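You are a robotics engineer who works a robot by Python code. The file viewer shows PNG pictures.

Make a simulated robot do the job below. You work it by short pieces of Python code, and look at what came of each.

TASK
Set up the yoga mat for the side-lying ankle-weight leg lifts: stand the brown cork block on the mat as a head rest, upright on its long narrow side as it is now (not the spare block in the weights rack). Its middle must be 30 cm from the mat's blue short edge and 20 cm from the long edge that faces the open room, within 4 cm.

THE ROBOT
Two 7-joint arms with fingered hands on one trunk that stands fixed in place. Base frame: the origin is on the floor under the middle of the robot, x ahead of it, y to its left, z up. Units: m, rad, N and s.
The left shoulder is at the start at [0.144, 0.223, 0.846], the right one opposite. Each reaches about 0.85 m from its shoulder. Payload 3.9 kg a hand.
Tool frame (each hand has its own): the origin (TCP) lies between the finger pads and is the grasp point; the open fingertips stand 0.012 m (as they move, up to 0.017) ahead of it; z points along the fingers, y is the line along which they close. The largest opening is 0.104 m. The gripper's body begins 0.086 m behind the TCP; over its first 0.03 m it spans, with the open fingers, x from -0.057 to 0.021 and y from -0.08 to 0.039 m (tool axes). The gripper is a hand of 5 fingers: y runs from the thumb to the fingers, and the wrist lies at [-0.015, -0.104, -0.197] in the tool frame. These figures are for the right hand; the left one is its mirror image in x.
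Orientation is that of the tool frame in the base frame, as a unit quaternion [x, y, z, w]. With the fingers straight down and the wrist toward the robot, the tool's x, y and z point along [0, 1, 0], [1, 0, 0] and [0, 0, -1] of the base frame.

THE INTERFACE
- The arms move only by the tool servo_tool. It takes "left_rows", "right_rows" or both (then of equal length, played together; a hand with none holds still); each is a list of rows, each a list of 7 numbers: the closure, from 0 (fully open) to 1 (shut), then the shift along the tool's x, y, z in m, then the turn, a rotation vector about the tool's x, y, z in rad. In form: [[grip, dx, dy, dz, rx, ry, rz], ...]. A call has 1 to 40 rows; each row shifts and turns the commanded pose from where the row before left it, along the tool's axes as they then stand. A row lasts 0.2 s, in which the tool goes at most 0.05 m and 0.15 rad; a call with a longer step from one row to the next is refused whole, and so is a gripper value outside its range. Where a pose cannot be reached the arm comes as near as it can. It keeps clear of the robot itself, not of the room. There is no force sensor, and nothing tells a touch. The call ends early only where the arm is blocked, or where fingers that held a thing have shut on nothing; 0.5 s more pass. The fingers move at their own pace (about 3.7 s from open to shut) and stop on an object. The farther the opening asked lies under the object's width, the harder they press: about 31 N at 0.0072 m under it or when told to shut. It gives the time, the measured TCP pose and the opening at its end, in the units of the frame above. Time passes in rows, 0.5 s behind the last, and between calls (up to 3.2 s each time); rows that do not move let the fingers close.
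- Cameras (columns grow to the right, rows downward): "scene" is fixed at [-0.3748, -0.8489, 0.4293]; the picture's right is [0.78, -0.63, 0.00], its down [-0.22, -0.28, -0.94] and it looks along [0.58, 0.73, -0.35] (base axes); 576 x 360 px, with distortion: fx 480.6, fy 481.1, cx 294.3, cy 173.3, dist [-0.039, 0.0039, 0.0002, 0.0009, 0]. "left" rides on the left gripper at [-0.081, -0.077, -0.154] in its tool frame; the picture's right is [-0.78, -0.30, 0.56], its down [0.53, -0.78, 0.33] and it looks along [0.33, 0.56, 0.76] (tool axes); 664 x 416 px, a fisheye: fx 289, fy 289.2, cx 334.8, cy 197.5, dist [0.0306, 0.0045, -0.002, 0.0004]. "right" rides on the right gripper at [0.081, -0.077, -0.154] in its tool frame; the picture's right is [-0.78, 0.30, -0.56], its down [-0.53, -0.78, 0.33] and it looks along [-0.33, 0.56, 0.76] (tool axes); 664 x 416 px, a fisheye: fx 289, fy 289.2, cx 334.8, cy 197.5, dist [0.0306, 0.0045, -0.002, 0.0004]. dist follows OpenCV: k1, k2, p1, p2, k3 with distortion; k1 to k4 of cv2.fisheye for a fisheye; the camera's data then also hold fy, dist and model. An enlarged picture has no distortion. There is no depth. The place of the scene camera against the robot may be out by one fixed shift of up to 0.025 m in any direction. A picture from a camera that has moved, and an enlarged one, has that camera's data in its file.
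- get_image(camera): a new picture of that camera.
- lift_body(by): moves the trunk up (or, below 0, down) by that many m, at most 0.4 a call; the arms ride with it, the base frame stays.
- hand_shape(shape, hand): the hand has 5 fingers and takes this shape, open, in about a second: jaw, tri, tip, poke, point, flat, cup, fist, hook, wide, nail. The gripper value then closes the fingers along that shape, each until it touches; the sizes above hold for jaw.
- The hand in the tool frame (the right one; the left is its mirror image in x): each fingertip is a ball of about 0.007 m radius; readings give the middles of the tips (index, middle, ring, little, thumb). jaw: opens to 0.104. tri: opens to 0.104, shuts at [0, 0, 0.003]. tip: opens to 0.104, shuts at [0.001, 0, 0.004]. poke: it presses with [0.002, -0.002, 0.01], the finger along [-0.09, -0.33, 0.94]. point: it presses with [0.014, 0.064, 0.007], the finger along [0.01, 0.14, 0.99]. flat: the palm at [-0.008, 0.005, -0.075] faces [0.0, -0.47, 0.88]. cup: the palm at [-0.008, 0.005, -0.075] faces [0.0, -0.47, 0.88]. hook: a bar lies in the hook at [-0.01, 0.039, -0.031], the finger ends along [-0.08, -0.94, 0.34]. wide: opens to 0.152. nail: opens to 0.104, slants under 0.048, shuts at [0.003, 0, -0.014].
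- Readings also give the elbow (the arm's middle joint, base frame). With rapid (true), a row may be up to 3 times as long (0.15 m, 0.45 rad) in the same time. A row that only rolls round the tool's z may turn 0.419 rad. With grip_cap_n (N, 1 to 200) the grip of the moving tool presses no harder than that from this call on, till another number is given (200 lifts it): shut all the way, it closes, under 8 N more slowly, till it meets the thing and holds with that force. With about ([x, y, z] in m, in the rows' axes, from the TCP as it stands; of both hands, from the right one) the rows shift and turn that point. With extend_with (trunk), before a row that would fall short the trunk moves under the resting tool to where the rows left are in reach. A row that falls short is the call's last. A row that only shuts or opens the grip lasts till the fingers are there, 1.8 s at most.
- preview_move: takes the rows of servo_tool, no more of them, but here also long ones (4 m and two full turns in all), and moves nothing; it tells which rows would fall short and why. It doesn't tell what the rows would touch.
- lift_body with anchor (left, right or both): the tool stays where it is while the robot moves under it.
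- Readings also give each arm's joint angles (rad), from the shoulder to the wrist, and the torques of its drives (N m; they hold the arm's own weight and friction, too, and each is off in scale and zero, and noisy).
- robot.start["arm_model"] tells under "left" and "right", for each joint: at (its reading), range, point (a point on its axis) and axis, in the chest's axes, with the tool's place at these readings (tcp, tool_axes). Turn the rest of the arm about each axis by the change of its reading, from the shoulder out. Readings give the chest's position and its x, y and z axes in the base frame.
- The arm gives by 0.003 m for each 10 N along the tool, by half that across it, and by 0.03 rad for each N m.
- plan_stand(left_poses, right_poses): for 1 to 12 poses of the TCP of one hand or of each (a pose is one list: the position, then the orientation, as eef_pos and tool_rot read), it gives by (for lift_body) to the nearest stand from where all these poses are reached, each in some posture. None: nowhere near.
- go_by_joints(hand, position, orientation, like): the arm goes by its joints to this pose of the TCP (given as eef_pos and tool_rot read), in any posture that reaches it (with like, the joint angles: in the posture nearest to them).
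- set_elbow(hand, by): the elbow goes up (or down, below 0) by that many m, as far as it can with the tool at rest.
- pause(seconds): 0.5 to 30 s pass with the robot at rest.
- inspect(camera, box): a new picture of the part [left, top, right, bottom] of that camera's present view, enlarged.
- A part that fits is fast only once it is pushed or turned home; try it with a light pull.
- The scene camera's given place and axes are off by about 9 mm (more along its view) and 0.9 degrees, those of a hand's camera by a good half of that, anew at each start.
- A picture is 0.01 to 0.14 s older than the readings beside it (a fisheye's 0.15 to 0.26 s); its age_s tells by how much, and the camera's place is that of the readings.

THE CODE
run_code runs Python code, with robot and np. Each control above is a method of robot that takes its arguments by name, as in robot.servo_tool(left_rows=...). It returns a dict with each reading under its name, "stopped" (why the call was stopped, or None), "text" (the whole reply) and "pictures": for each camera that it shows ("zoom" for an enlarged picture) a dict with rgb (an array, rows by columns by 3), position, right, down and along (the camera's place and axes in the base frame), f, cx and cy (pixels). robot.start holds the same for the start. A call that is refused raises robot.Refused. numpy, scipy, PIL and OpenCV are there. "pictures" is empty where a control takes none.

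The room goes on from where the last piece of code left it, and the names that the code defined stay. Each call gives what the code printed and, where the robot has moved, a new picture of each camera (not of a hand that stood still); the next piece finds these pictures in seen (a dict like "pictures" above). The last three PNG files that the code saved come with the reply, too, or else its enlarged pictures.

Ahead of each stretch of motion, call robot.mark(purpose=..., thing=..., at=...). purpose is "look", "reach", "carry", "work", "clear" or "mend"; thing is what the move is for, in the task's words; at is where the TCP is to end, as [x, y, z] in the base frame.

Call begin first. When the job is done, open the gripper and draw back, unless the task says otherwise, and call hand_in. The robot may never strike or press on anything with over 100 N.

Request:
begin()

```text
The code runs in /workdir/runs/start0.
time_s: 0.0
left_eef_pos: [0.3687, -0.001, 0.3148]
left_tool_rot: [0.707, 0.707, 0.0, -0.001]
left_finger_gap: 0.1035
left_shape: jaw
left_fingertips: [[-0.0063, 0.0577, 0.0025], [0.0107, 0.06, 0.0042], [0.0285, 0.0603, 0.0006], [0.0428, 0.057, -0.0187], [0.0004, -0.0582, 0.0024]]
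left_joint angles: [0.335, 0.195, -0.991, 1.85, -0.592, -1.264, 1.084]
left_joint torques: [2.25, -2.22, 0.01, 5.76, -0.55, 0.34, 0.0]
left_elbow: [0.1029, 0.269, 0.5216]
right_eef_pos: [0.2955, -0.3203, 0.2794]
right_tool_rot: [0.707, 0.707, 0.001, -0.001]
right_finger_gap: 0.1035
right_shape: jaw
right_fingertips: [[0.0061, 0.0581, 0.003], [-0.0101, 0.0587, 0.0037], [-0.0278, 0.0584, 0.0006], [-0.0428, 0.057, -0.0191], [0.0006, -0.0585, 0.0022]]
right_joint angles: [-0.353, 0.478, 0.012, 1.944, 0.108, -0.442, 0.379]
right_joint torques: [-2.89, 5.86, 2.67, 6.05, -0.03, 0.73, 0.06]
right_elbow: [-0.0628, -0.373, 0.6363]
trunk travel left (down, up): [-0.014, 0.377]
chest position: [0.1096, -0.001, 0.8643]
chest axes: [[0.8779, 0.0005, -0.4789], [0.0, 1.0, 0.0011], [0.4789, -0.001, 0.8779]]
at 0 s; pictures: scene, right, left
```

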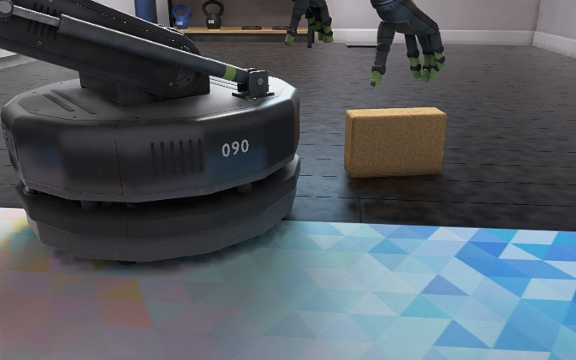

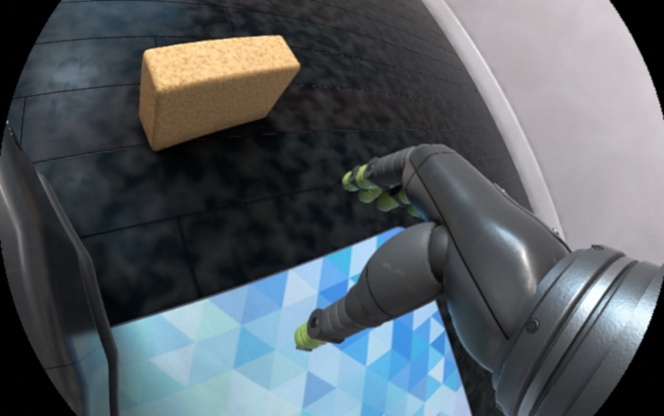

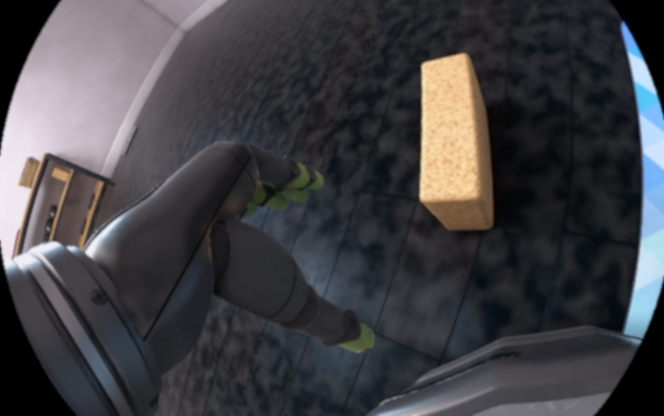

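```python
import cv2, json
from PIL import Image
S=robot.start
print(S.keys())
for k,p in S['pictures'].items():
    print(k,{a:(b if a!='rgb' else b.shape) for a,b in p.items()})
    Image.fromarray(p['rgb']).resize((p['rgb'].shape[1]*2,p['rgb'].shape[0]*2),Image.LANCZOS).save(f's_{k}.png')
print(S['arm_model'])
```

```text
dict_keys(['stopped', 'text', 'time_s', 'left_eef_pos', 'left_tool_rot', 'left_finger_gap', 'left_shape', 'left_fingertips', 'left_joint angles', 'left_joint torques', 'left_elbow', 'right_eef_pos', 'right_tool_rot', 'right_finger_gap', 'right_shape', 'right_fingertips', 'right_joint angles', 'right_joint torques', 'right_elbow', 'trunk travel left (down, up)', 'chest position', 'chest axes', 'pictures', 'arm_model'])
scene {'position': array([-0.3748, -0.8489,  0.4293]), 'right': array([ 0.7804, -0.6253,  0.    ]), 'down': array([-0.2215, -0.2764, -0.9352]), 'along': array([ 0.5847,  0.7298, -0.3542]), 'f': 480.6, 'cx': 294.3, 'cy': 173.3, 'fy': 481.1, 'dist': array([-0.039 ,  0.0039,  0.0002,  0.0009,  0.    ]), 'model': 'radial', 'age_s': 0.078, 'rgb': (360, 576, 3)}
right {'position': array([ 0.2191, -0.2401,  0.4322]), 'right': array([ 0.2954, -0.7767,  0.5564]), 'down': array([-0.7773, -0.534 , -0.3328]), 'along': array([ 0.5556, -0.3342, -0.7614]), 'f': 289.0, 'cx': 334.8, 'cy': 197.5, 'fy': 289.2, 'dist': array([ 0.0306,  0.0045, -0.002 ,  0.0004]), 'model': 'fisheye', 'age_s': 0.232, 'rgb': (416, 664, 3)}
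left {'position': array([ 0.2923, -0.0829,  0.4675]), 'right': array([-0.2974, -0.7758, -0.5564]), 'down': array([-0.7772,  0.5352, -0.331 ]), 'along': array([ 0.5546,  0.3341, -0.7621]), 'f': 289.0, 'cx': 334.8, 'cy': 197.5, 'fy': 289.2, 'dist': array([ 0.0306,  0.0045, -0.002 ,  0.0004]), 'model': 'fisheye', 'age_s': 0.176, 'rgb': (416, 664, 3)}
{'left': {'at': [0.33563, 0.19565, -0.99152, 1.84953, -0.59219, -1.26379, 1.08455], 'range': [[-1.15192, 2.96706], [-0.40143, 2.56563], [-2.56563, 2.56563], [0.03491, 2.51327], [-2.86234, 2.86234], [-2.00713, 2.00713], [-3.00197, 3.00197]], 'point': [[0.0392, 0.1545, 0.0002], [0.0392, 0.224, 0.0001], [0.0711, 0.243, -0.0909], [0.1567, 0.2709, -0.3027], [0.2105, 0.1886, -0.2931], [0.3048, 0.0153, -0.2352], [0.3549, 0.0152, -0.2579]], 'axis': [[-0.0006, -1.0, 0.001], [0.9439, -0.0002, 0.3301], [-0.3239, -0.1933, 0.9261], [-0.7552, -0.5369, -0.3762], [-0.4588, 0.8427, -0.2817], [-0.3652, -0.4679, -0.8048], [-0.9108, 0.0007, 0.4129]], 'slides': [False, False, False, False, False, False, False], 'tcp': [0.491, 0.0001, -0.3583], 'tool_axes': [[0.0004, 1.0, -0.0008], [0.8779, 0.0, 0.4789], [0.4789, -0.0009, -0.8779]]}, 'right': {'at': [-0.35238, 0.47839, 0.01187, 1.94412, 0.10751, -0.44122, 0.37943], 'range': [[-1.15192, 2.96706], [-0.40143, 2.56563], [-2.56563, 2.56563], [0.03491, 2.51327], [-2.86234, 2.86234], [-2.00713, 2.00713], [-3.00197, 3.00197]], 'point': [[0.039, -0.1526, 0.0005], [0.039, -0.2221, 0.0006], [0.0089, -0.2674, -0.0813], [-0.0424, -0.3733, -0.2791], [0.0543, -0.3668, -0.2983], [0.2573, -0.3344, -0.3007], [0.3074, -0.3344, -0.3235]], 'axis': [[-0.0006, -1.0, 0.001], [-0.9388, 0.0009, 0.3443], [-0.3059, -0.461, -0.833], [0.1469, -0.8873, 0.4371], [0.9874, 0.1576, -0.0121], [0.1523, -0.9287, 0.338], [0.9108, -0.0008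, -0.4128]], 'slides': [False, False, False, False, False, False, False], 'tcp': [0.4435, -0.3196, -0.4239], 'tool_axes': [[0.0006, 1.0, -0.0008], [0.8778, -0.0001, 0.479], [0.479, -0.001, -0.8778]]}}
at 0 s; pictures: s_scene.png, s_right.png, s_left.png
```

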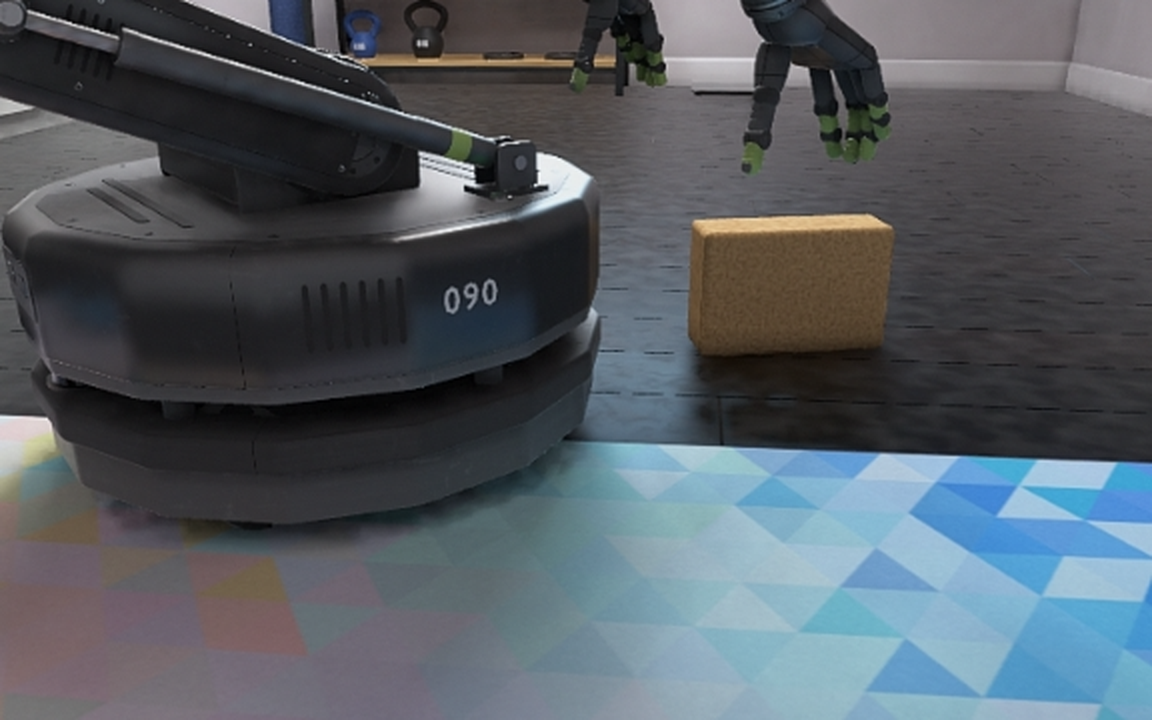

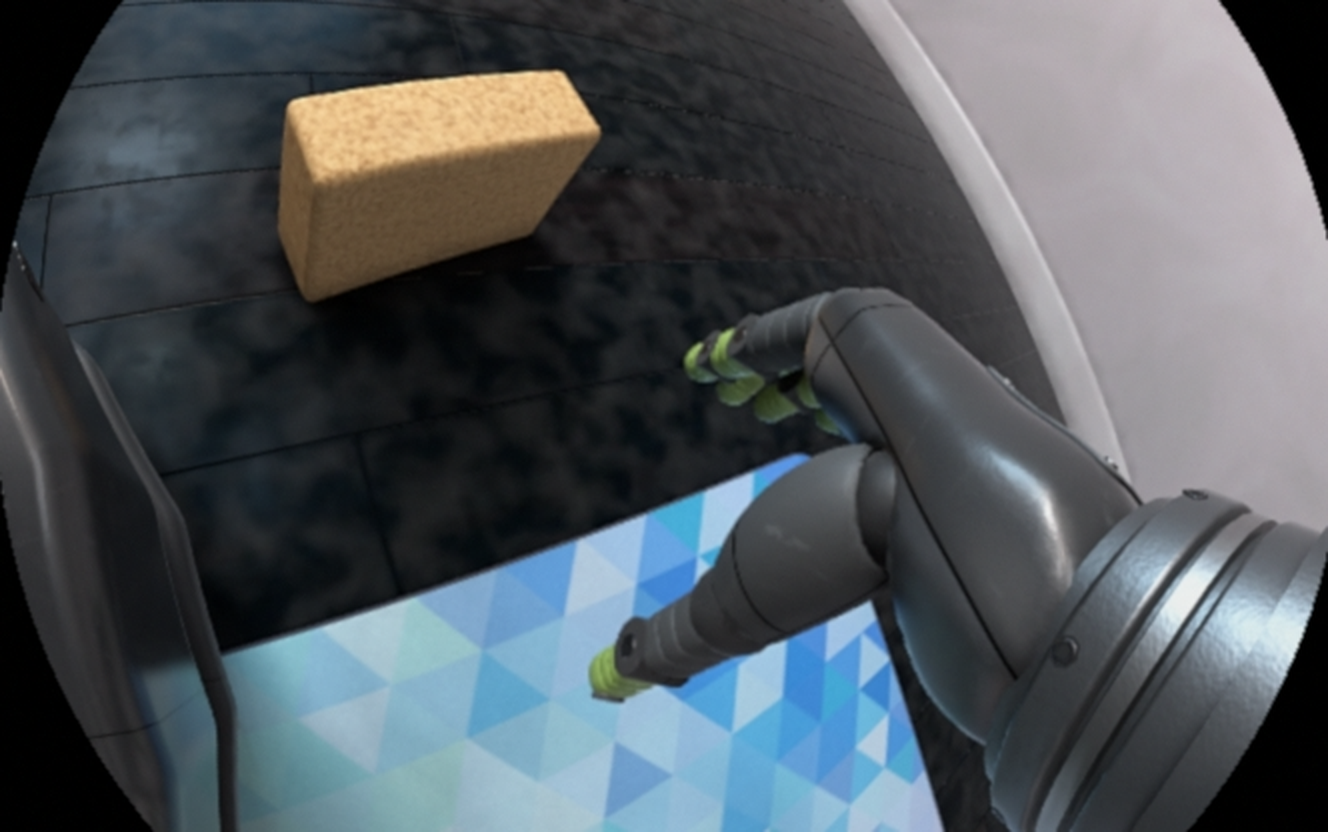

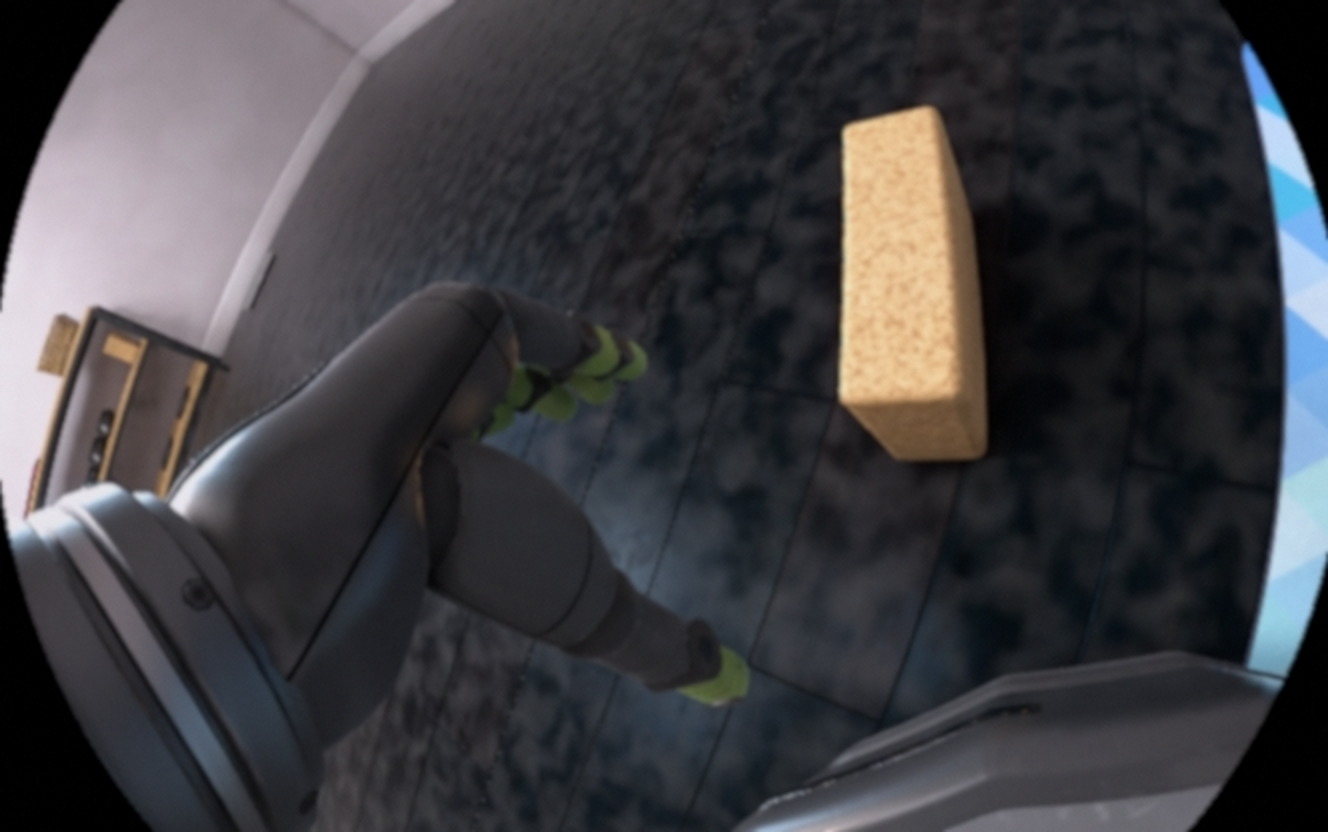

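```python
from scipy.spatial.transform import Rotation as Rot
def Rm(p): return np.stack([p['right'],p['down'],p['along']],1)
def K(p): return np.array([[p['f'],0,p['cx']],[0,p.get('fy',p['f']),p['cy']],[0,0,1.]])
def ray(p,uv):
    uv=np.array(uv,float).reshape(-1,1,2)
    m=p.get('model')
    if m=='fisheye': n=cv2.fisheye.undistortPoints(uv,K(p),np.array(p['dist'],float))
    elif m=='radial': n=cv2.undistortPoints(uv,K(p),np.array(p['dist'],float))
    else: n=cv2.undistortPoints(uv,K(p),np.zeros(5))
    n=n.reshape(-1,2); d=np.c_[n,np.ones(len(n))]@Rm(p).T
    return d/np.linalg.norm(d,axis=1,keepdims=True)
def onz(p,uv,z=0):
    d=ray(p,uv); o=np.array(p['position']); t=(z-o[2])/d[:,2]
    return o+d*t[:,None]
def proj(p,X):
    X=np.array(X,float).reshape(-1,3); c=(X-p['position'])@Rm(p)
    m=p.get('model'); fy=p.get('fy',p['f'])
    if m=='fisheye':
        r=np.hypot(c[:,0],c[:,1])+1e-12; th=np.arctan2(r,c[:,2]); k=p['dist']
        td=th*(1+k[0]*th**2+k[1]*th**4+k[2]*th**6+k[3]*th**8)
        uv=np.c_[p['f']*td*c[:,0]/r+p['cx'],fy*td*c[:,1]/r+p['cy']]
        uv[th>1.5]=-1e4
        return uv
    x=c[:,0]/c[:,2]; y=c[:,1]/c[:,2]
    if m=='radial':
        k1,k2,p1,p2,k3=p['dist']; r2=x*x+y*y; s=1+k1*r2+k2*r2**2+k3*r2**3
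        x,y=x*s+2*p1*x*y+p2*(r2+2*x*x), y*s+p1*(r2+2*y*y)+2*p2*x*y
    uv=np.c_[p['f']*x+p['cx'],fy*y+p['cy']]
    uv[c[:,2]<=0.01]=-1e4
    return uv
def top(p,z=0,xr=(-0.6,1.0),yr=(-1.2,0.4),res=0.002,name=None):
    xs=np.arange(xr[1],xr[0],-res); ys=np.arange(yr[1],yr[0],-res)
    Y,X=np.meshgrid(ys,xs)
    uv=proj(p,np.c_[X.ravel(),Y.ravel(),np.full(X.size,z)]).astype(np.float32)
    im=cv2.remap(p['rgb'],uv[:,0].reshape(X.shape),uv[:,1].reshape(X.shape),cv2.INTER_LINEAR)
    im=np.ascontiguousarray(im)
    for x in np.arange(np.ceil(xr[0]*10)/10,xr[1],0.1):
        r=int(round((xr[1]-x)/res)); cv2.line(im,(0,r),(im.shape[1],r),(90,90,90),1); cv2.putText(im,f'{x:.1f}',(2,r-2),0,0.4,(255,255,0))
    for y in np.arange(np.ceil(yr[0]*10)/10,yr[1],0.1):
        c=int(round((yr[1]-y)/res)); cv2.line(im,(c,0),(c,im.shape[0]),(90,90,90),1); cv2.putText(im,f'{y:.1f}',(c+2,10),0,0.4,(255,255,0))
    if name: Image.fromarray(im).save(name)
    return im
P=S['pictures']
for k in P: top(P[k],name=f't_{k}.png',z=0.005)
```

```text
at 0 s; pictures: t_scene.png, t_right.png, t_left.png
```

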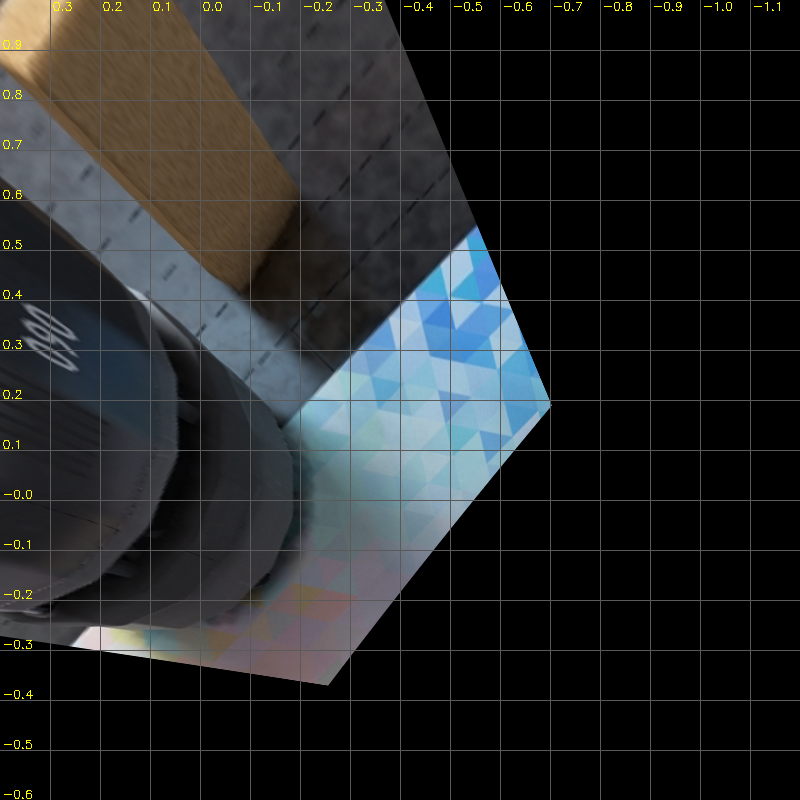

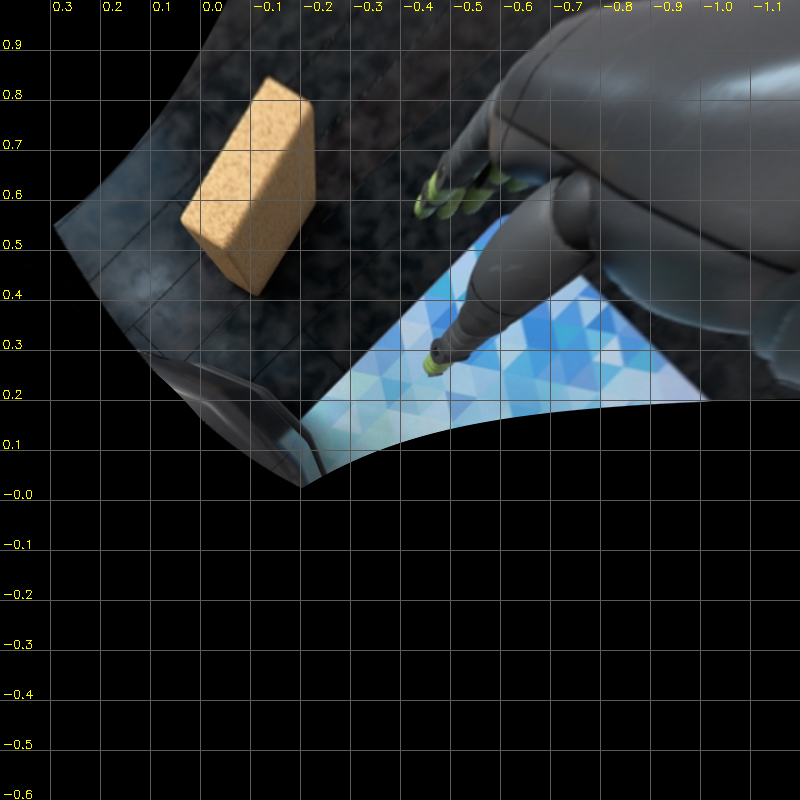

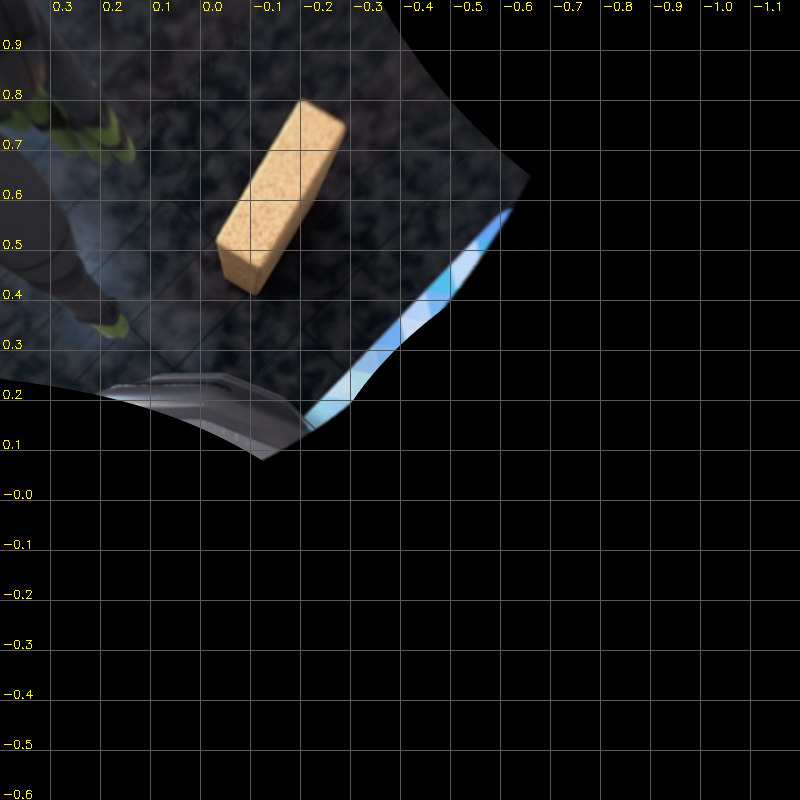

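```python
Z={}
Z['rb']=robot.inspect(camera='right',box=[120,15,320,165])['pictures']['zoom']
Z['lb']=robot.inspect(camera='left',box=[350,40,570,245])['pictures']['zoom']
Z['sb']=robot.inspect(camera='scene',box=[325,90,465,190])['pictures']['zoom']
for k,p in Z.items(): print(k,{a:(b if a!='rgb' else b.shape) for a,b in p.items()})
```

```text
rb {'position': array([ 0.2191, -0.2401,  0.4322]), 'right': array([ 0.2954, -0.7767,  0.5564]), 'down': array([-0.7773, -0.534 , -0.3328]), 'along': array([ 0.5556, -0.3342, -0.7614]), 'f': 659.4, 'cx': 697.7, 'cy': 665.4, 'age_s': 0.232, 'rgb': (664, 664, 3)}
lb {'position': array([ 0.2923, -0.0829,  0.4675]), 'right': array([-0.2974, -0.7758, -0.5564]), 'down': array([-0.7772,  0.5352, -0.331 ]), 'along': array([ 0.5546,  0.3341, -0.7621]), 'f': 598.1, 'cx': -32.0, 'cy': 502.2, 'age_s': 0.176, 'rgb': (664, 664, 3)}
sb {'position': array([-0.3748, -0.8489,  0.4293]), 'right': array([ 0.7804, -0.6253,  0.    ]), 'down': array([-0.2215, -0.2764, -0.9352]), 'along': array([ 0.5847,  0.7298, -0.3542]), 'f': 1715.3, 'cx': -73.0, 'cy': 298.5, 'age_s': 0.078, 'rgb': (358, 576, 3)}
at 0 s; pictures: 002_zoom.png, 003_zoom.png, 004_zoom.png
```

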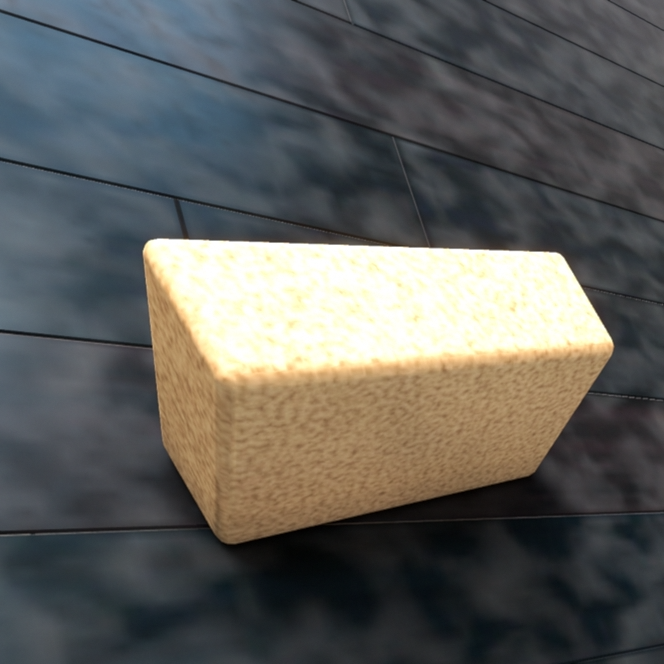

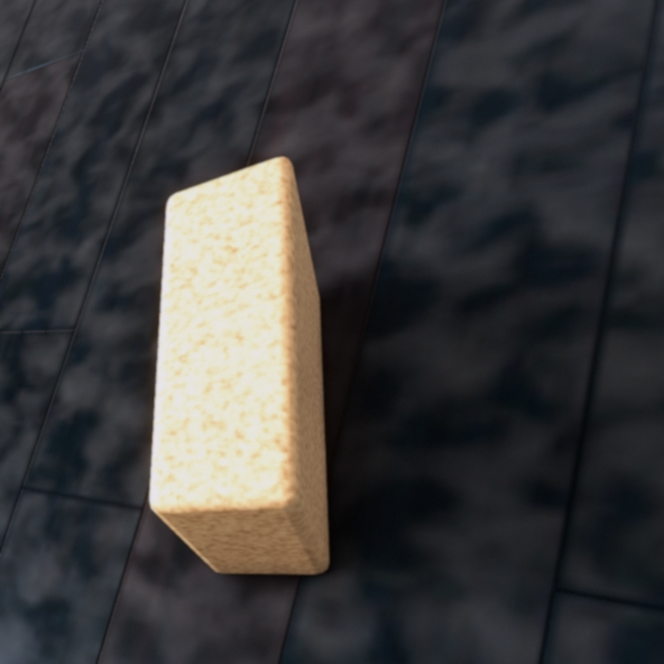

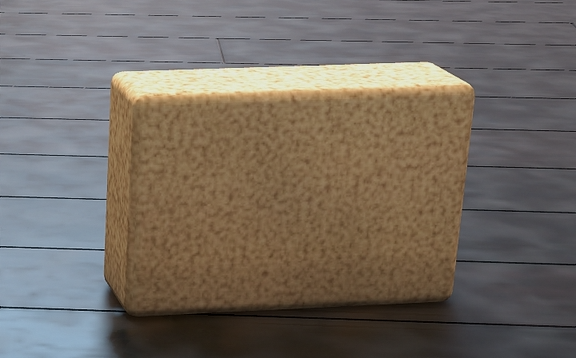

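```python
from scipy.optimize import least_squares
from scipy.spatial import ConvexHull
def cork_contour(p):
    a=p['rgb'].astype(float); a=cv2.GaussianBlur(a,(0,0),1)
    m=(((a[...,0]-a[...,2])>22)&(a[...,0]>60))|(a.min(2)>200)
    m=cv2.morphologyEx(m.astype(np.uint8),cv2.MORPH_OPEN,np.ones((3,3),np.uint8))
    cs,_=cv2.findContours(m,cv2.RETR_EXTERNAL,cv2.CHAIN_APPROX_NONE)
    return max(cs,key=cv2.contourArea)[:,0,:].astype(float)
n=150; i=np.arange(n)+.5; ph=np.arccos(1-2*i/n); th=np.pi*(1+5**.5)*i
SPH=np.c_[np.cos(th)*np.sin(ph),np.sin(th)*np.sin(ph),np.cos(ph)]
SG=np.array([[a,b,c] for a in(-1,1) for b in(-1,1) for c in(-1,1)])
def boxpts(c,R,dim,r=0.007):
    q=(SG*(np.array(dim)/2-r))[:,None,:]+r*SPH[None]
    return q.reshape(-1,3)@R.T+c
def sil_res(p,pts,con):
    uv=proj(p,pts); h=ConvexHull(uv)
    return (con@h.equations[:,:2].T+h.equations[:,2]).max(1)
Rz=lambda a:Rot.from_euler('z',a).as_matrix()
C={k:cork_contour(Z[k])[::6] for k in ['rb','lb','sb']}
def f(x,ks):
    pts=boxpts([x[0],x[1],x[5]/2],Rz(x[2]),x[3:6])
    return np.concatenate([sil_res(Z[k],pts,C[k]) for k in ks])
for ks in (['rb'],['lb'],['sb'],['rb','lb']):
    r=least_squares(f,[0.52,-0.14,-0.55,0.23,0.075,0.15],args=(ks,),loss='soft_l1',x_scale=0.01)
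    print(ks,r.x.round(4),np.sqrt(np.mean(r.fun**2)))
blk=r.x
# mat edges
def matmask(p):
    a=cv2.GaussianBlur(p['rgb'].astype(float),(0,0),0.7)
    return a
def edge_pts(p,a,b,n=25,w=7):
    # a->b roughly along edge; find strongest gradient of blue channel across it
    from scipy.ndimage import map_coordinates
    a=np.array(a,float);b=np.array(b,float); im=p['rgb'][...,2].astype(float)
    out=[]
    for t in np.linspace(0,1,n):
        X=a+(b-a)*t; u=proj(p,X)[0]; u2=proj(p,X+(b-a)*0.01)[0]; d=(u2-u)/np.linalg.norm(u2-u); nn=np.array([-d[1],d[0]])
        s=np.arange(-w,w,0.25); q=u+s[:,None]*nn
        v=map_coordinates(im,[q[:,1],q[:,0]],order=3); g=np.abs(np.gradient(v))
        out.append(q[np.argmax(g)])
    return onz(p,out,a[2])
def line(X):
    c=X[:,:2].mean(0); u,s,v=np.linalg.svd(X[:,:2]-c); return c,v[0],np.abs((X[:,:2]-c)@v[1]).max()
zm=0.005
for k,a,b in [('right',[0.18,-0.22],[0.54,-0.575]),('left',[0.18,-0.22],[0.56,-0.595]),('scene',[0.18,-0.195],[0.53,-0.535]),('right',[0.43,-0.78],[0.21,-1.005])]:
    X=edge_pts(P[k],a+[zm],b+[zm]); c,d,e=line(X); print(k,c,d,np.degrees(np.arctan2(d[1],d[0])),e)
```

```text
['rb'] [ 0.522  -0.143  -0.5557  0.2275  0.0749  0.1504] 0.4874685524304814
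['lb'] [ 0.5258 -0.1382 -0.5423  0.2323  0.0772  0.1506] 0.6986872926011661
['sb'] [ 0.5404 -0.1055 -0.5472  0.2369  0.0742  0.1546] 0.5457887206732567
['rb', 'lb'] [ 0.5313 -0.1402 -0.5402  0.2359  0.0804  0.1411] 3.0273027864343005
right [ 0.36082727 -0.39666889] [ 0.71421737 -0.69992396] -44.42090376245284 0.0007866780180422382
left [ 0.3710788  -0.40580673] [ 0.70948047 -0.70472509] -44.807339027462575 0.0172102447914828
scene [ 0.35478708 -0.36524603] [ 0.72042525 -0.69353259] -43.91039889834774 0.0010863260615189912
right [ 0.32051274 -0.89376502] [-0.70117083 -0.71299332] -134.5210154203102 0.0009211118148242544
at 0 s; pictures: none, as the robot has not moved
```

```python
Z['rc']=robot.inspect(camera='right',box=[300,200,520,415])['pictures']['zoom']
Z['sl']=robot.inspect(camera='scene',box=[0,0,288,180])['pictures']['zoom']
Z['lr']=robot.inspect(camera='left',box=[0,60,200,280])['pictures']['zoom']
print(onz(P['right'],[[425,2],[480,100],[530,200]]))
print(onz(P['scene'],[[2,70],[30,63],[340,43],[530,46],[574,57]]))
print(onz(P['left'],[[108,178],[140,100],[185,32],[220,5]]))
```

```text
[[ 2.22325308e+00 -5.34643281e-01 -5.55111512e-17]
 [ 1.59331149e+00 -1.01089363e+00  0.00000000e+00]
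 [ 1.24792538e+00 -1.49308512e+00  0.00000000e+00]]
[[ 5.45998810e-02  2.52593650e+00  0.00000000e+00]
 [ 2.55402842e-01  2.74754692e+00  0.00000000e+00]
 [ 2.70998147e+00  2.34753228e+00  0.00000000e+00]
 [ 3.88518538e+00  1.19187363e+00  0.00000000e+00]
 [ 3.40845020e+00  6.25991297e-01 -5.55111512e-17]]
[[2.47959467 2.42852127 0.        ]
 [3.32427069 1.95417968 0.        ]
 [3.70877914 1.11424744 0.        ]
 [3.12802064 0.50136748 0.        ]]
at 0 s; pictures: 005_zoom.png, 006_zoom.png, 007_zoom.png
```

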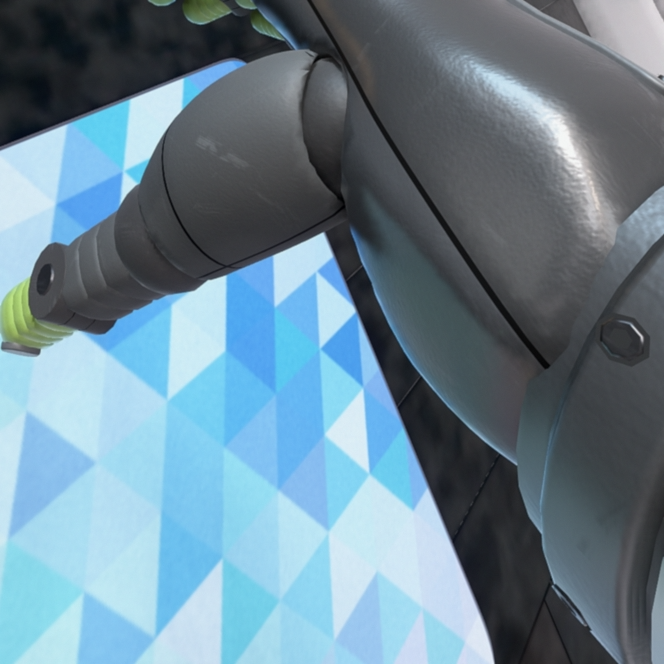

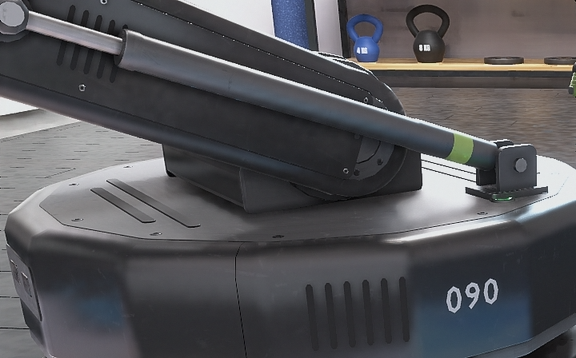

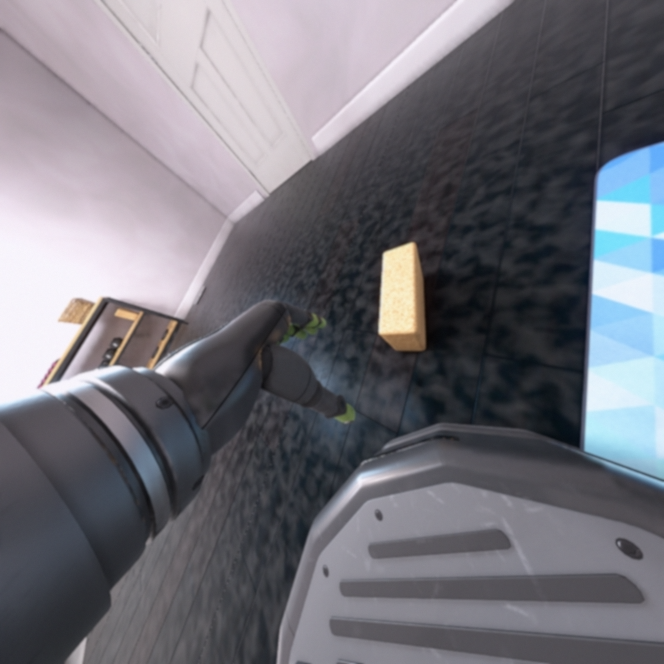

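```python
Z['rw']=robot.inspect(camera='right',box=[400,200,660,415])['pictures']['zoom']
print({a:(b if a!='rgb' else b.shape) for a,b in Z['rw'].items()})
u=np.array([np.cos(np.radians(-44.5)),np.sin(np.radians(-44.5))]); v=np.array([u[1],-u[0]])
U0=u@[0.3205,-0.8938]; V0=v@[0.3608,-0.3967]
tgt=(U0-0.30)*u+(V0+0.20)*v
print(u,v,'corner',U0*u+V0*v,'target',tgt)
R0=np.array([[0,1,0],[1,0,0],[0,0,-1.]]).T
byaw=-0.549; bc=np.array([0.524,-0.141])
for name,yaw in [('A',byaw+np.pi/2),('B',byaw-np.pi/2)]:
    for dy in (0,-0.23,-0.8,-1.8):
        g=list(bc)+[0.115]+list(Rot.from_matrix(Rz(yaw)@R0).as_quat())
        t=list(tgt)+[0.12]+list(Rot.from_matrix(Rz(yaw+dy)@R0).as_quat())
        print(name,dy,robot.plan_stand(right_poses=[g,t])['text'])
```

```text
{'position': array([ 0.2191, -0.2401,  0.4322]), 'right': array([ 0.2954, -0.7767,  0.5564]), 'down': array([-0.7773, -0.534 , -0.3328]), 'along': array([ 0.5556, -0.3342, -0.7614]), 'f': 310.9, 'cx': -2.9, 'cy': -2.9, 'age_s': 0.232, 'rgb': (664, 664, 3)}
[ 0.71325045 -0.70090926] [-0.70090926 -0.71325045] corner [ 0.58881048 -0.62076527] target [ 0.23465349 -0.55314258]
A 0 by: None
A -0.23 by: None
A -0.8 by: None
A -1.8 by: None
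B 0 by: None
B -0.23 by: None
B -0.8 by: None
B -1.8 by: None
at 0 s; pictures: scene, 008_zoom.png
```

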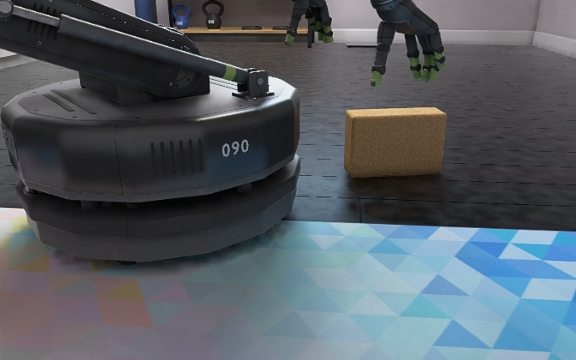

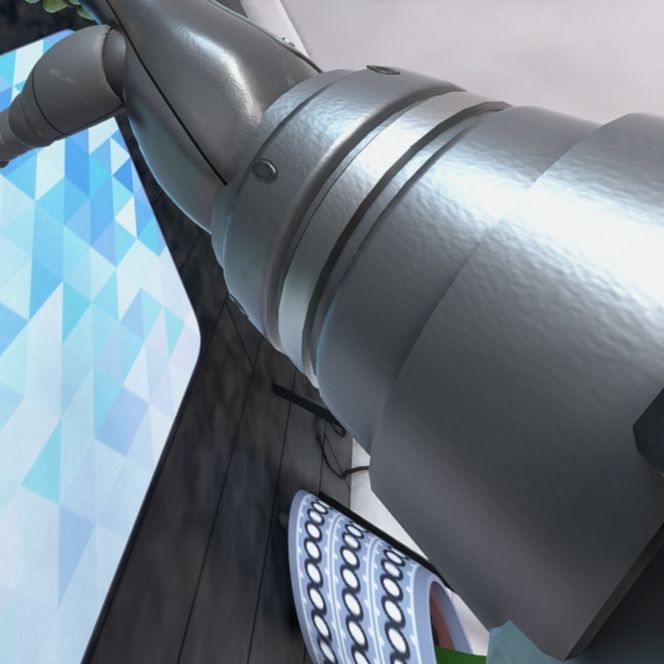

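```python
AM=S['arm_model']['right']
def fk(q,st=S,full=False):
    T=np.eye(4); pts=[]
    for i in range(7):
        a=np.array(AM['axis'][i]);a/=np.linalg.norm(a); p=np.array(AM['point'][i])
        pts.append(T[:3,:3]@p+T[:3,3])
        R=Rot.from_rotvec(a*(q[i]-AM['at'][i])).as_matrix(); M=np.eye(4); M[:3,:3]=R; M[:3,3]=p-R@p; T=T@M
    Cx=np.array(st['chest axes']).T; cp=np.array(st['chest position'])
    pos=Cx@(T[:3,:3]@AM['tcp']+T[:3,3])+cp; R=Cx@T[:3,:3]@np.array(AM['tool_axes']).T
    return (pos,R,np.array(pts)@Cx.T+cp) if full else (pos,R)
lo,hi=np.array(AM['range']).T
def ik(pos,R,q0,st=S):
    def f(q):
        p,Rr=fk(q,st); return np.r_[(p-pos),0.3*Rot.from_matrix(Rr@R.T).as_rotvec(),0.0008*(q-q0)]
    r=least_squares(f,np.clip(q0,lo+.051,hi-.051),bounds=(lo+.05,hi-.05)); return r.x,np.linalg.norm(r.fun[:6])
q0=np.array(S['right_joint angles']); print(fk(q0,full=True))
def ori(yaw,ty=0,tx=0): return Rz(yaw)@R0@Rot.from_euler('y',ty).as_matrix()@Rot.from_euler('x',tx).as_matrix()
yA=byaw+np.pi/2
np.set_printoptions(precision=3,suppress=True,linewidth=160)
for z in (0.115,0.125):
  for ty in (0,-0.2,-0.35,-0.5):
    R=ori(yA,ty); q,e=ik(np.r_[bc,z],R,q0)
    print('grasp',z,ty,R[:,2],q,round(e,4),robot.plan_stand(right_poses=[list(bc)+[z]+list(Rot.from_matrix(R).as_quat())])['text'])
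    for yaw in (45.5,0,-44.5):
        R=ori(np.radians(yaw),ty); q2,e=ik(np.r_[tgt,z+.005],R,q)
        print('    place',yaw,q2,round(e,4),robot.plan_stand(right_poses=[list(tgt)+[z+.005]+list(Rot.from_matrix(R).as_quat())])['text'])
```

```text
(array([ 0.29539614, -0.31996205,  0.27918816]), array([[ 6.17590674e-04,  1.00001268e+00, -1.33311750e-03],
       [ 1.00000089e+00, -6.13781007e-04,  1.80226606e-04],
       [ 1.72367778e-04, -1.33331089e-03, -1.00001393e+00]]), array([[ 0.14407755, -0.153581  ,  0.84589399],
       [ 0.14412544, -0.2230811 ,  0.8459053 ],
       [ 0.07842982, -0.2682802 ,  0.78839944],
       [-0.06145548, -0.37393099,  0.63926222],
       [ 0.01420312, -0.36738604,  0.57605446],
       [ 0.19121445, -0.33494133,  0.47665262],
       [ 0.22421368, -0.33490633,  0.43259511]]))
grasp 0.115 0 [ 0.  0. -1.] [ 0.996 -0.003  0.371  0.151  0.821 -0.641 -2.039] 0.0008 by: None
    place 45.5 [ 0.498  0.615  0.732  0.127  1.266 -1.128 -2.56 ] 0.0349 by: None
    place 0 [ 0.434  0.522  1.05   0.134  1.45  -0.862 -2.241] 0.0003 by: None
    place -44.5 [ 0.369  0.093  1.244  0.831  1.032 -0.469 -1.269] 0.0 by: 0.0
grasp 0.115 -0.2 [ 0.169 -0.104 -0.98 ] [ 0.74   0.018 -0.097  0.578  1.076 -0.497 -1.881] 0.0001 by: None
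    place 45.5 [ 0.435  0.599  0.461  0.128  1.752 -1.054 -2.796] 0.0214 by: None
    place 0 [ 0.227  0.321  0.781  0.627  1.698 -0.627 -2.151] 0.0 by: None
    place -44.5 [ 0.078  0.407  0.136  0.922  2.447  0.277 -1.676] 0.0 by: 0.0
grasp 0.115 -0.35 [ 0.293 -0.179 -0.939] [ 0.668  0.041 -0.238  0.661  1.217 -0.32  -1.973] 0.0001 by: None
    place 45.5 [ 0.389  0.536  0.777  0.186  1.592 -1.05  -2.952] 0.0161 by: None
    place 0 [ 0.186  0.25   0.749  0.73   1.832 -0.483 -2.332] 0.0 by: None
    place -44.5 [ 0.138  0.282  0.306  0.932  2.372  0.374 -1.931] 0.0 by: 0.0
grasp 0.115 -0.5 [ 0.409 -0.25  -0.878] [ 0.685  0.146 -0.679  0.669 -0.375  0.051 -0.057] 0.0 by: None
    place 45.5 [ 0.362  0.586 -0.378  0.127 -0.169  0.998 -0.117] 0.0146 by: None
    place 0 [ 0.086  0.352  0.281  0.762 -0.065  0.276 -0.076] 0.0 by: None
    place -44.5 [ 0.187  0.274  0.236  0.896 -0.907 -0.536  1.275] 0.0 by: 0.0
grasp 0.125 0 [ 0.  0. -1.] [ 0.861  0.01   0.068  0.44   0.933 -0.706 -1.795] 0.0001 by: None
    place 45.5 [ 0.488  0.637  0.519  0.127  1.483 -1.135 -2.55 ] 0.0283 by: None
    place 0 [ 0.305  0.429  0.864  0.448  1.547 -0.843 -2.015] 0.0 by: None
    place -44.5 [ 0.263  0.109  1.031  0.909  1.053 -0.402 -1.047] 0.0 by: 0.0
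grasp 0.125 -0.2 [ 0.169 -0.104 -0.98 ] [ 0.703  0.068 -0.232  0.688  1.065 -0.489 -1.714] 0.0 by: None
    place 45.5 [ 0.432  0.612  0.422  0.128  1.793 -1.073 -2.79 ] 0.0145 by: None
    place 0 [ 0.168  0.317  0.719  0.728  1.705 -0.596 -2.058] 0.0 by: None
    place -44.5 [ 0.034  0.471  0.034  0.994  2.499  0.343 -1.6  ] 0.0 by: 0.0
grasp 0.125 -0.35 [ 0.293 -0.179 -0.939] [ 0.846  0.303 -1.175  0.759 -0.018 -0.023  0.166] 0.0 by: None
    place 45.5 [ 0.416  0.656 -0.914  0.128  0.191  1.011  0.067] 0.0086 by: None
    place 0 [ 0.026  0.549 -0.052  0.819  0.288  0.261  0.027] 0.0 by: 0.0
    place -44.5 [ 0.086  0.348  0.186  1.004 -0.688 -0.45   1.274] 0.0 by: 0.0
grasp 0.125 -0.5 [ 0.409 -0.25  -0.878] [ 0.671  0.192 -0.738  0.768 -0.314 -0.009 -0.055] 0.0 by: 0.0
    place 45.5 [ 0.36   0.601 -0.458  0.128 -0.087  1.017 -0.115] 0.0073 by: None
    place 0 [ 0.04   0.354  0.28   0.849 -0.046  0.23  -0.073] 0.0 by: 0.0
    place -44.5 [ 0.154  0.265  0.26   0.971 -0.851 -0.553  1.198] 0.0 by: 0.0
at 0 s; pictures: scene
```

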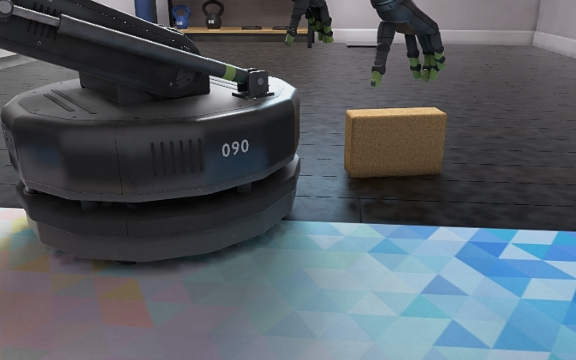

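```python
def pose(st): return np.array(st['right_eef_pos']),Rot.from_quat(st['right_tool_rot']).as_matrix()
def rows_from(p,R,poses,g):
    rows=[]
    for i,(p2,R2) in enumerate(poses):
        gi=g[i] if hasattr(g,'__len__') else g
        rows.append([float(gi)]+[float(a) for a in R.T@(p2-p)]+[float(a) for a in Rot.from_matrix(R.T@R2).as_rotvec()]); p,R=p2,R2
    return rows
def ease(n): t=np.arange(1,n+1)/n; return t*t*(3-2*t)
def slerp(Ra,Rb,s): return Ra@Rot.from_rotvec(s*Rot.from_matrix(Ra.T@Rb).as_rotvec()).as_matrix()
def seg(pa,Ra,pb,Rb,n): return [(pa+(pb-pa)*s,slerp(Ra,Rb,s)) for s in ease(n)]
p0,Rs=pose(S)
for ty in (-0.25,-0.35,-0.45):
  for zg in (0.113,0.12):
    Rg=ori(yA,ty)
    ps=[(np.r_[bc,0.195],Rg),(np.r_[bc,zg],Rg),(np.r_[bc,zg+0.06],Rg),(np.r_[(bc+tgt)/2,zg+0.06],ori(np.radians(7),ty)),(np.r_[tgt,zg+0.06],ori(np.radians(-44.5),ty)),(np.r_[tgt,zg],ori(np.radians(-44.5),ty))]
    print(ty,zg,robot.preview_move(right_rows=rows_from(p0,Rs,ps,0))['text'])
```

```text
-0.25 0.113 every row is in reach
right fingertips at the last pose, as now bent (base frame): [[0.28, -0.59, 0.11], [0.269, -0.603, 0.113], [0.258, -0.614, 0.121], [0.249, -0.619, 0.143], [0.192, -0.512, 0.112]]
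-0.25 0.12 every row is in reach
right fingertips at the last pose, as now bent (base frame): [[0.28, -0.59, 0.117], [0.269, -0.603, 0.12], [0.258, -0.614, 0.128], [0.249, -0.619, 0.15], [0.192, -0.512, 0.119]]
-0.35 0.113 every row is in reach
right fingertips at the last pose, as now bent (base frame): [[0.279, -0.591, 0.109], [0.269, -0.603, 0.114], [0.258, -0.613, 0.124], [0.252, -0.617, 0.147], [0.192, -0.512, 0.112]]
-0.35 0.12 every row is in reach
right fingertips at the last pose, as now bent (base frame): [[0.279, -0.591, 0.116], [0.269, -0.603, 0.121], [0.259, -0.613, 0.13], [0.252, -0.617, 0.153], [0.192, -0.512, 0.119]]
-0.45 0.113 every row is in reach
right fingertips at the last pose, as now bent (base frame): [[0.279, -0.591, 0.109], [0.269, -0.603, 0.115], [0.259, -0.612, 0.126], [0.254, -0.615, 0.15], [0.192, -0.512, 0.112]]
-0.45 0.12 every row is in reach
right fingertips at the last pose, as now bent (base frame): [[0.279, -0.591, 0.116], [0.269, -0.603, 0.122], [0.259, -0.612, 0.133], [0.254, -0.615, 0.157], [0.192, -0.512, 0.119]]
at 0 s; pictures: scene
```

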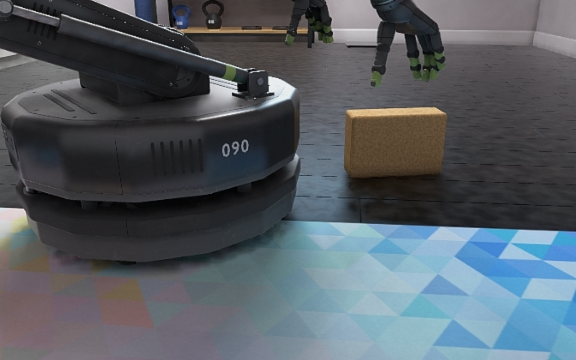

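```python
ty=-0.35; zg=0.113
Rg=ori(yA,ty); bl=np.array([np.cos(byaw),np.sin(byaw)])
pg=np.r_[bc-0.006*bl,zg]
pp=pg+np.r_[-0.012*bl,0.08]
ps=seg(p0,Rs,pp,Rg,12)
ps=[(p+np.array([0,0,0.02*np.sin(np.pi*s)]),R) for (p,R),s in zip(ps,ease(12))]
rows=rows_from(p0,Rs,ps,0)
print(np.linalg.norm(np.array(rows)[:,1:4],axis=1).max(),np.linalg.norm(np.array(rows)[:,4:],axis=1).max())
pv=robot.preview_move(right_rows=rows)['text']; print(pv)
assert 'every row' in pv
robot.mark(purpose='reach',thing='brown cork block',at=[float(a) for a in pg])
st=robot.servo_tool(right_rows=rows); print(st['text']); print(pp,Rot.from_matrix(Rg).as_quat())
```

```text
0.037303586680044354 0.13323932912896513
every row is in reach
right fingertips at the last pose, as now bent (base frame): [[0.535, -0.079, 0.188], [0.55, -0.087, 0.193], [0.562, -0.095, 0.202], [0.568, -0.1, 0.225], [0.479, -0.182, 0.191]]
time_s: 3.5
left_eef_pos: [0.3687, -0.0008, 0.3148]
left_tool_rot: [0.707, 0.707, 0.0, -0.002]
left_finger_gap: 0.1035
left_shape: jaw
left_fingertips: [[-0.0063, 0.0577, 0.0025], [0.0107, 0.06, 0.0042], [0.0285, 0.0603, 0.0006], [0.0428, 0.057, -0.0187], [0.0004, -0.0582, 0.0024]]
left_joint angles: [0.335, 0.195, -0.993, 1.852, -0.593, -1.265, 1.084]
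left_joint torques: [2.11, -2.02, 0.19, 5.62, -0.55, 0.32, -0.02]
left_elbow: [0.1029, 0.269, 0.5216]
right_eef_pos: [0.5096, -0.1305, 0.1914]
right_tool_rot: [0.266, 0.948, -0.048, 0.167]
right_finger_gap: 0.1035
right_shape: jaw
right_fingertips: [[0.0061, 0.0581, 0.003], [-0.0101, 0.0587, 0.0037], [-0.0278, 0.0584, 0.0006], [-0.0428, 0.057, -0.0191], [0.0006, -0.0585, 0.0022]]
right_joint angles: [0.677, 0.443, -0.941, 1.258, 0.244, -0.339, -0.25]
right_joint torques: [7.35, 3.94, 3.43, 5.96, -0.05, 0.72, 0.16]
right_elbow: [0.2106, -0.3492, 0.5483]
right joints allow a turn about the tool's z of: [0.698, -0.524]
trunk travel left (down, up): [-0.014, 0.377]
chest position: [0.1112, -0.0, 0.8644]
chest axes: [[0.8772, 0.0003, -0.4801], [0.0, 1.0, 0.0007], [0.4801, -0.0006, 0.8772]]
[ 0.509 -0.132  0.193] [ 0.267  0.948 -0.047  0.168]
at 4 s; pictures: scene, right
```

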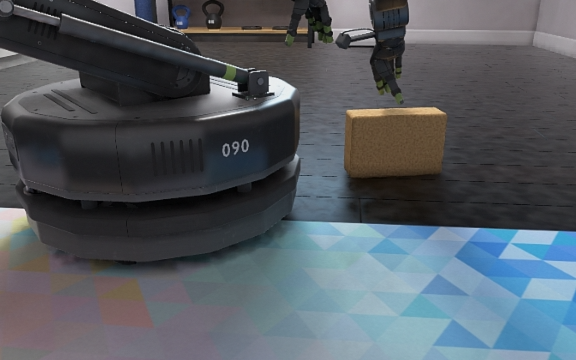

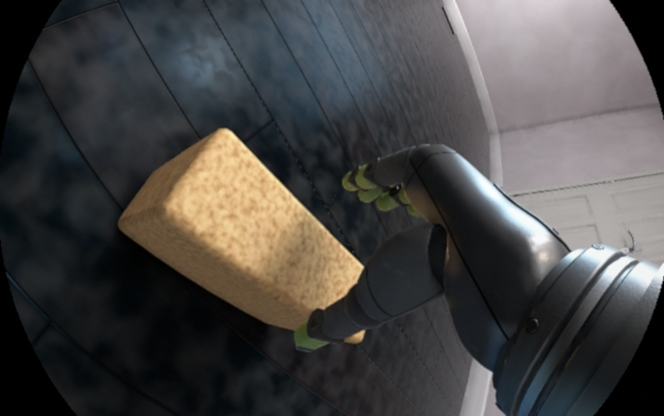

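```python
p1=seen['right']; Z['r1']=p1
def overlay(p,pts,name,sc=2,extra=None):
    im=np.ascontiguousarray(np.array(Image.fromarray(p['rgb']).resize((p['rgb'].shape[1]*sc,p['rgb'].shape[0]*sc),Image.LANCZOS)))
    for q in proj(p,pts): cv2.circle(im,(int(round((q[0]+.5)*sc-.5)),int(round((q[1]+.5)*sc-.5))),1,(255,0,0),-1)
    if extra is not None:
        for q in extra: cv2.circle(im,(int(round((q[0]+.5)*sc-.5)),int(round((q[1]+.5)*sc-.5))),1,(0,255,0),-1)
    Image.fromarray(im).save(name)
def edges(c,R,dim,n=25):
    V=SG*np.array(dim)/2; E=[]
    for i in range(8):
        for j in range(i):
            if (SG[i]!=SG[j]).sum()==1: E+= [V[i]+(V[j]-V[i])*t for t in np.linspace(0,1,n)]
    return np.array(E)@R.T+c
def sil_ray(p,pts,con):
    # silhouette residual in a virtual pinhole aimed at the block (mrad)
    o=p['position']; a=pts.mean(0)-o; a/=np.linalg.norm(a); e1=np.cross(a,[0.3,0.2,1]); e1/=np.linalg.norm(e1); B=np.stack([e1,np.cross(a,e1),a],1)
    c=(pts-o)@B; h=ConvexHull(c[:,:2]/c[:,2:]); d=ray(p,con)@B; d=d[:,:2]/d[:,2:]
    return 1000*(d@h.equations[:,:2].T+h.equations[:,2]).max(1)
c1=cork_contour(p1); c1=c1[(c1[:,0]<285)|(c1[:,1]<255)][::3]
def f(x): return sil_ray(p1,boxpts([x[0],x[1],0.075],Rz(x[2]),[0.229,x[3],0.15]),c1)
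r=least_squares(f,[0.524,-0.141,-0.549,0.075],loss='soft_l1',x_scale=0.01); print(r.x.round(4).tolist(),np.sqrt(np.mean(r.fun**2)))
overlay(p1,edges(np.r_[bc,0.075],Rz(byaw),[0.229,0.076,0.15]),'o.png')
pl=robot.get_image(camera='left')['pictures']['left']; Image.fromarray(pl['rgb']).save('l.png')
```

```text
[0.5258, -0.139, -0.5543, 0.0766] 1.2851646781006982
at 4 s; pictures: o.png, l.png
```

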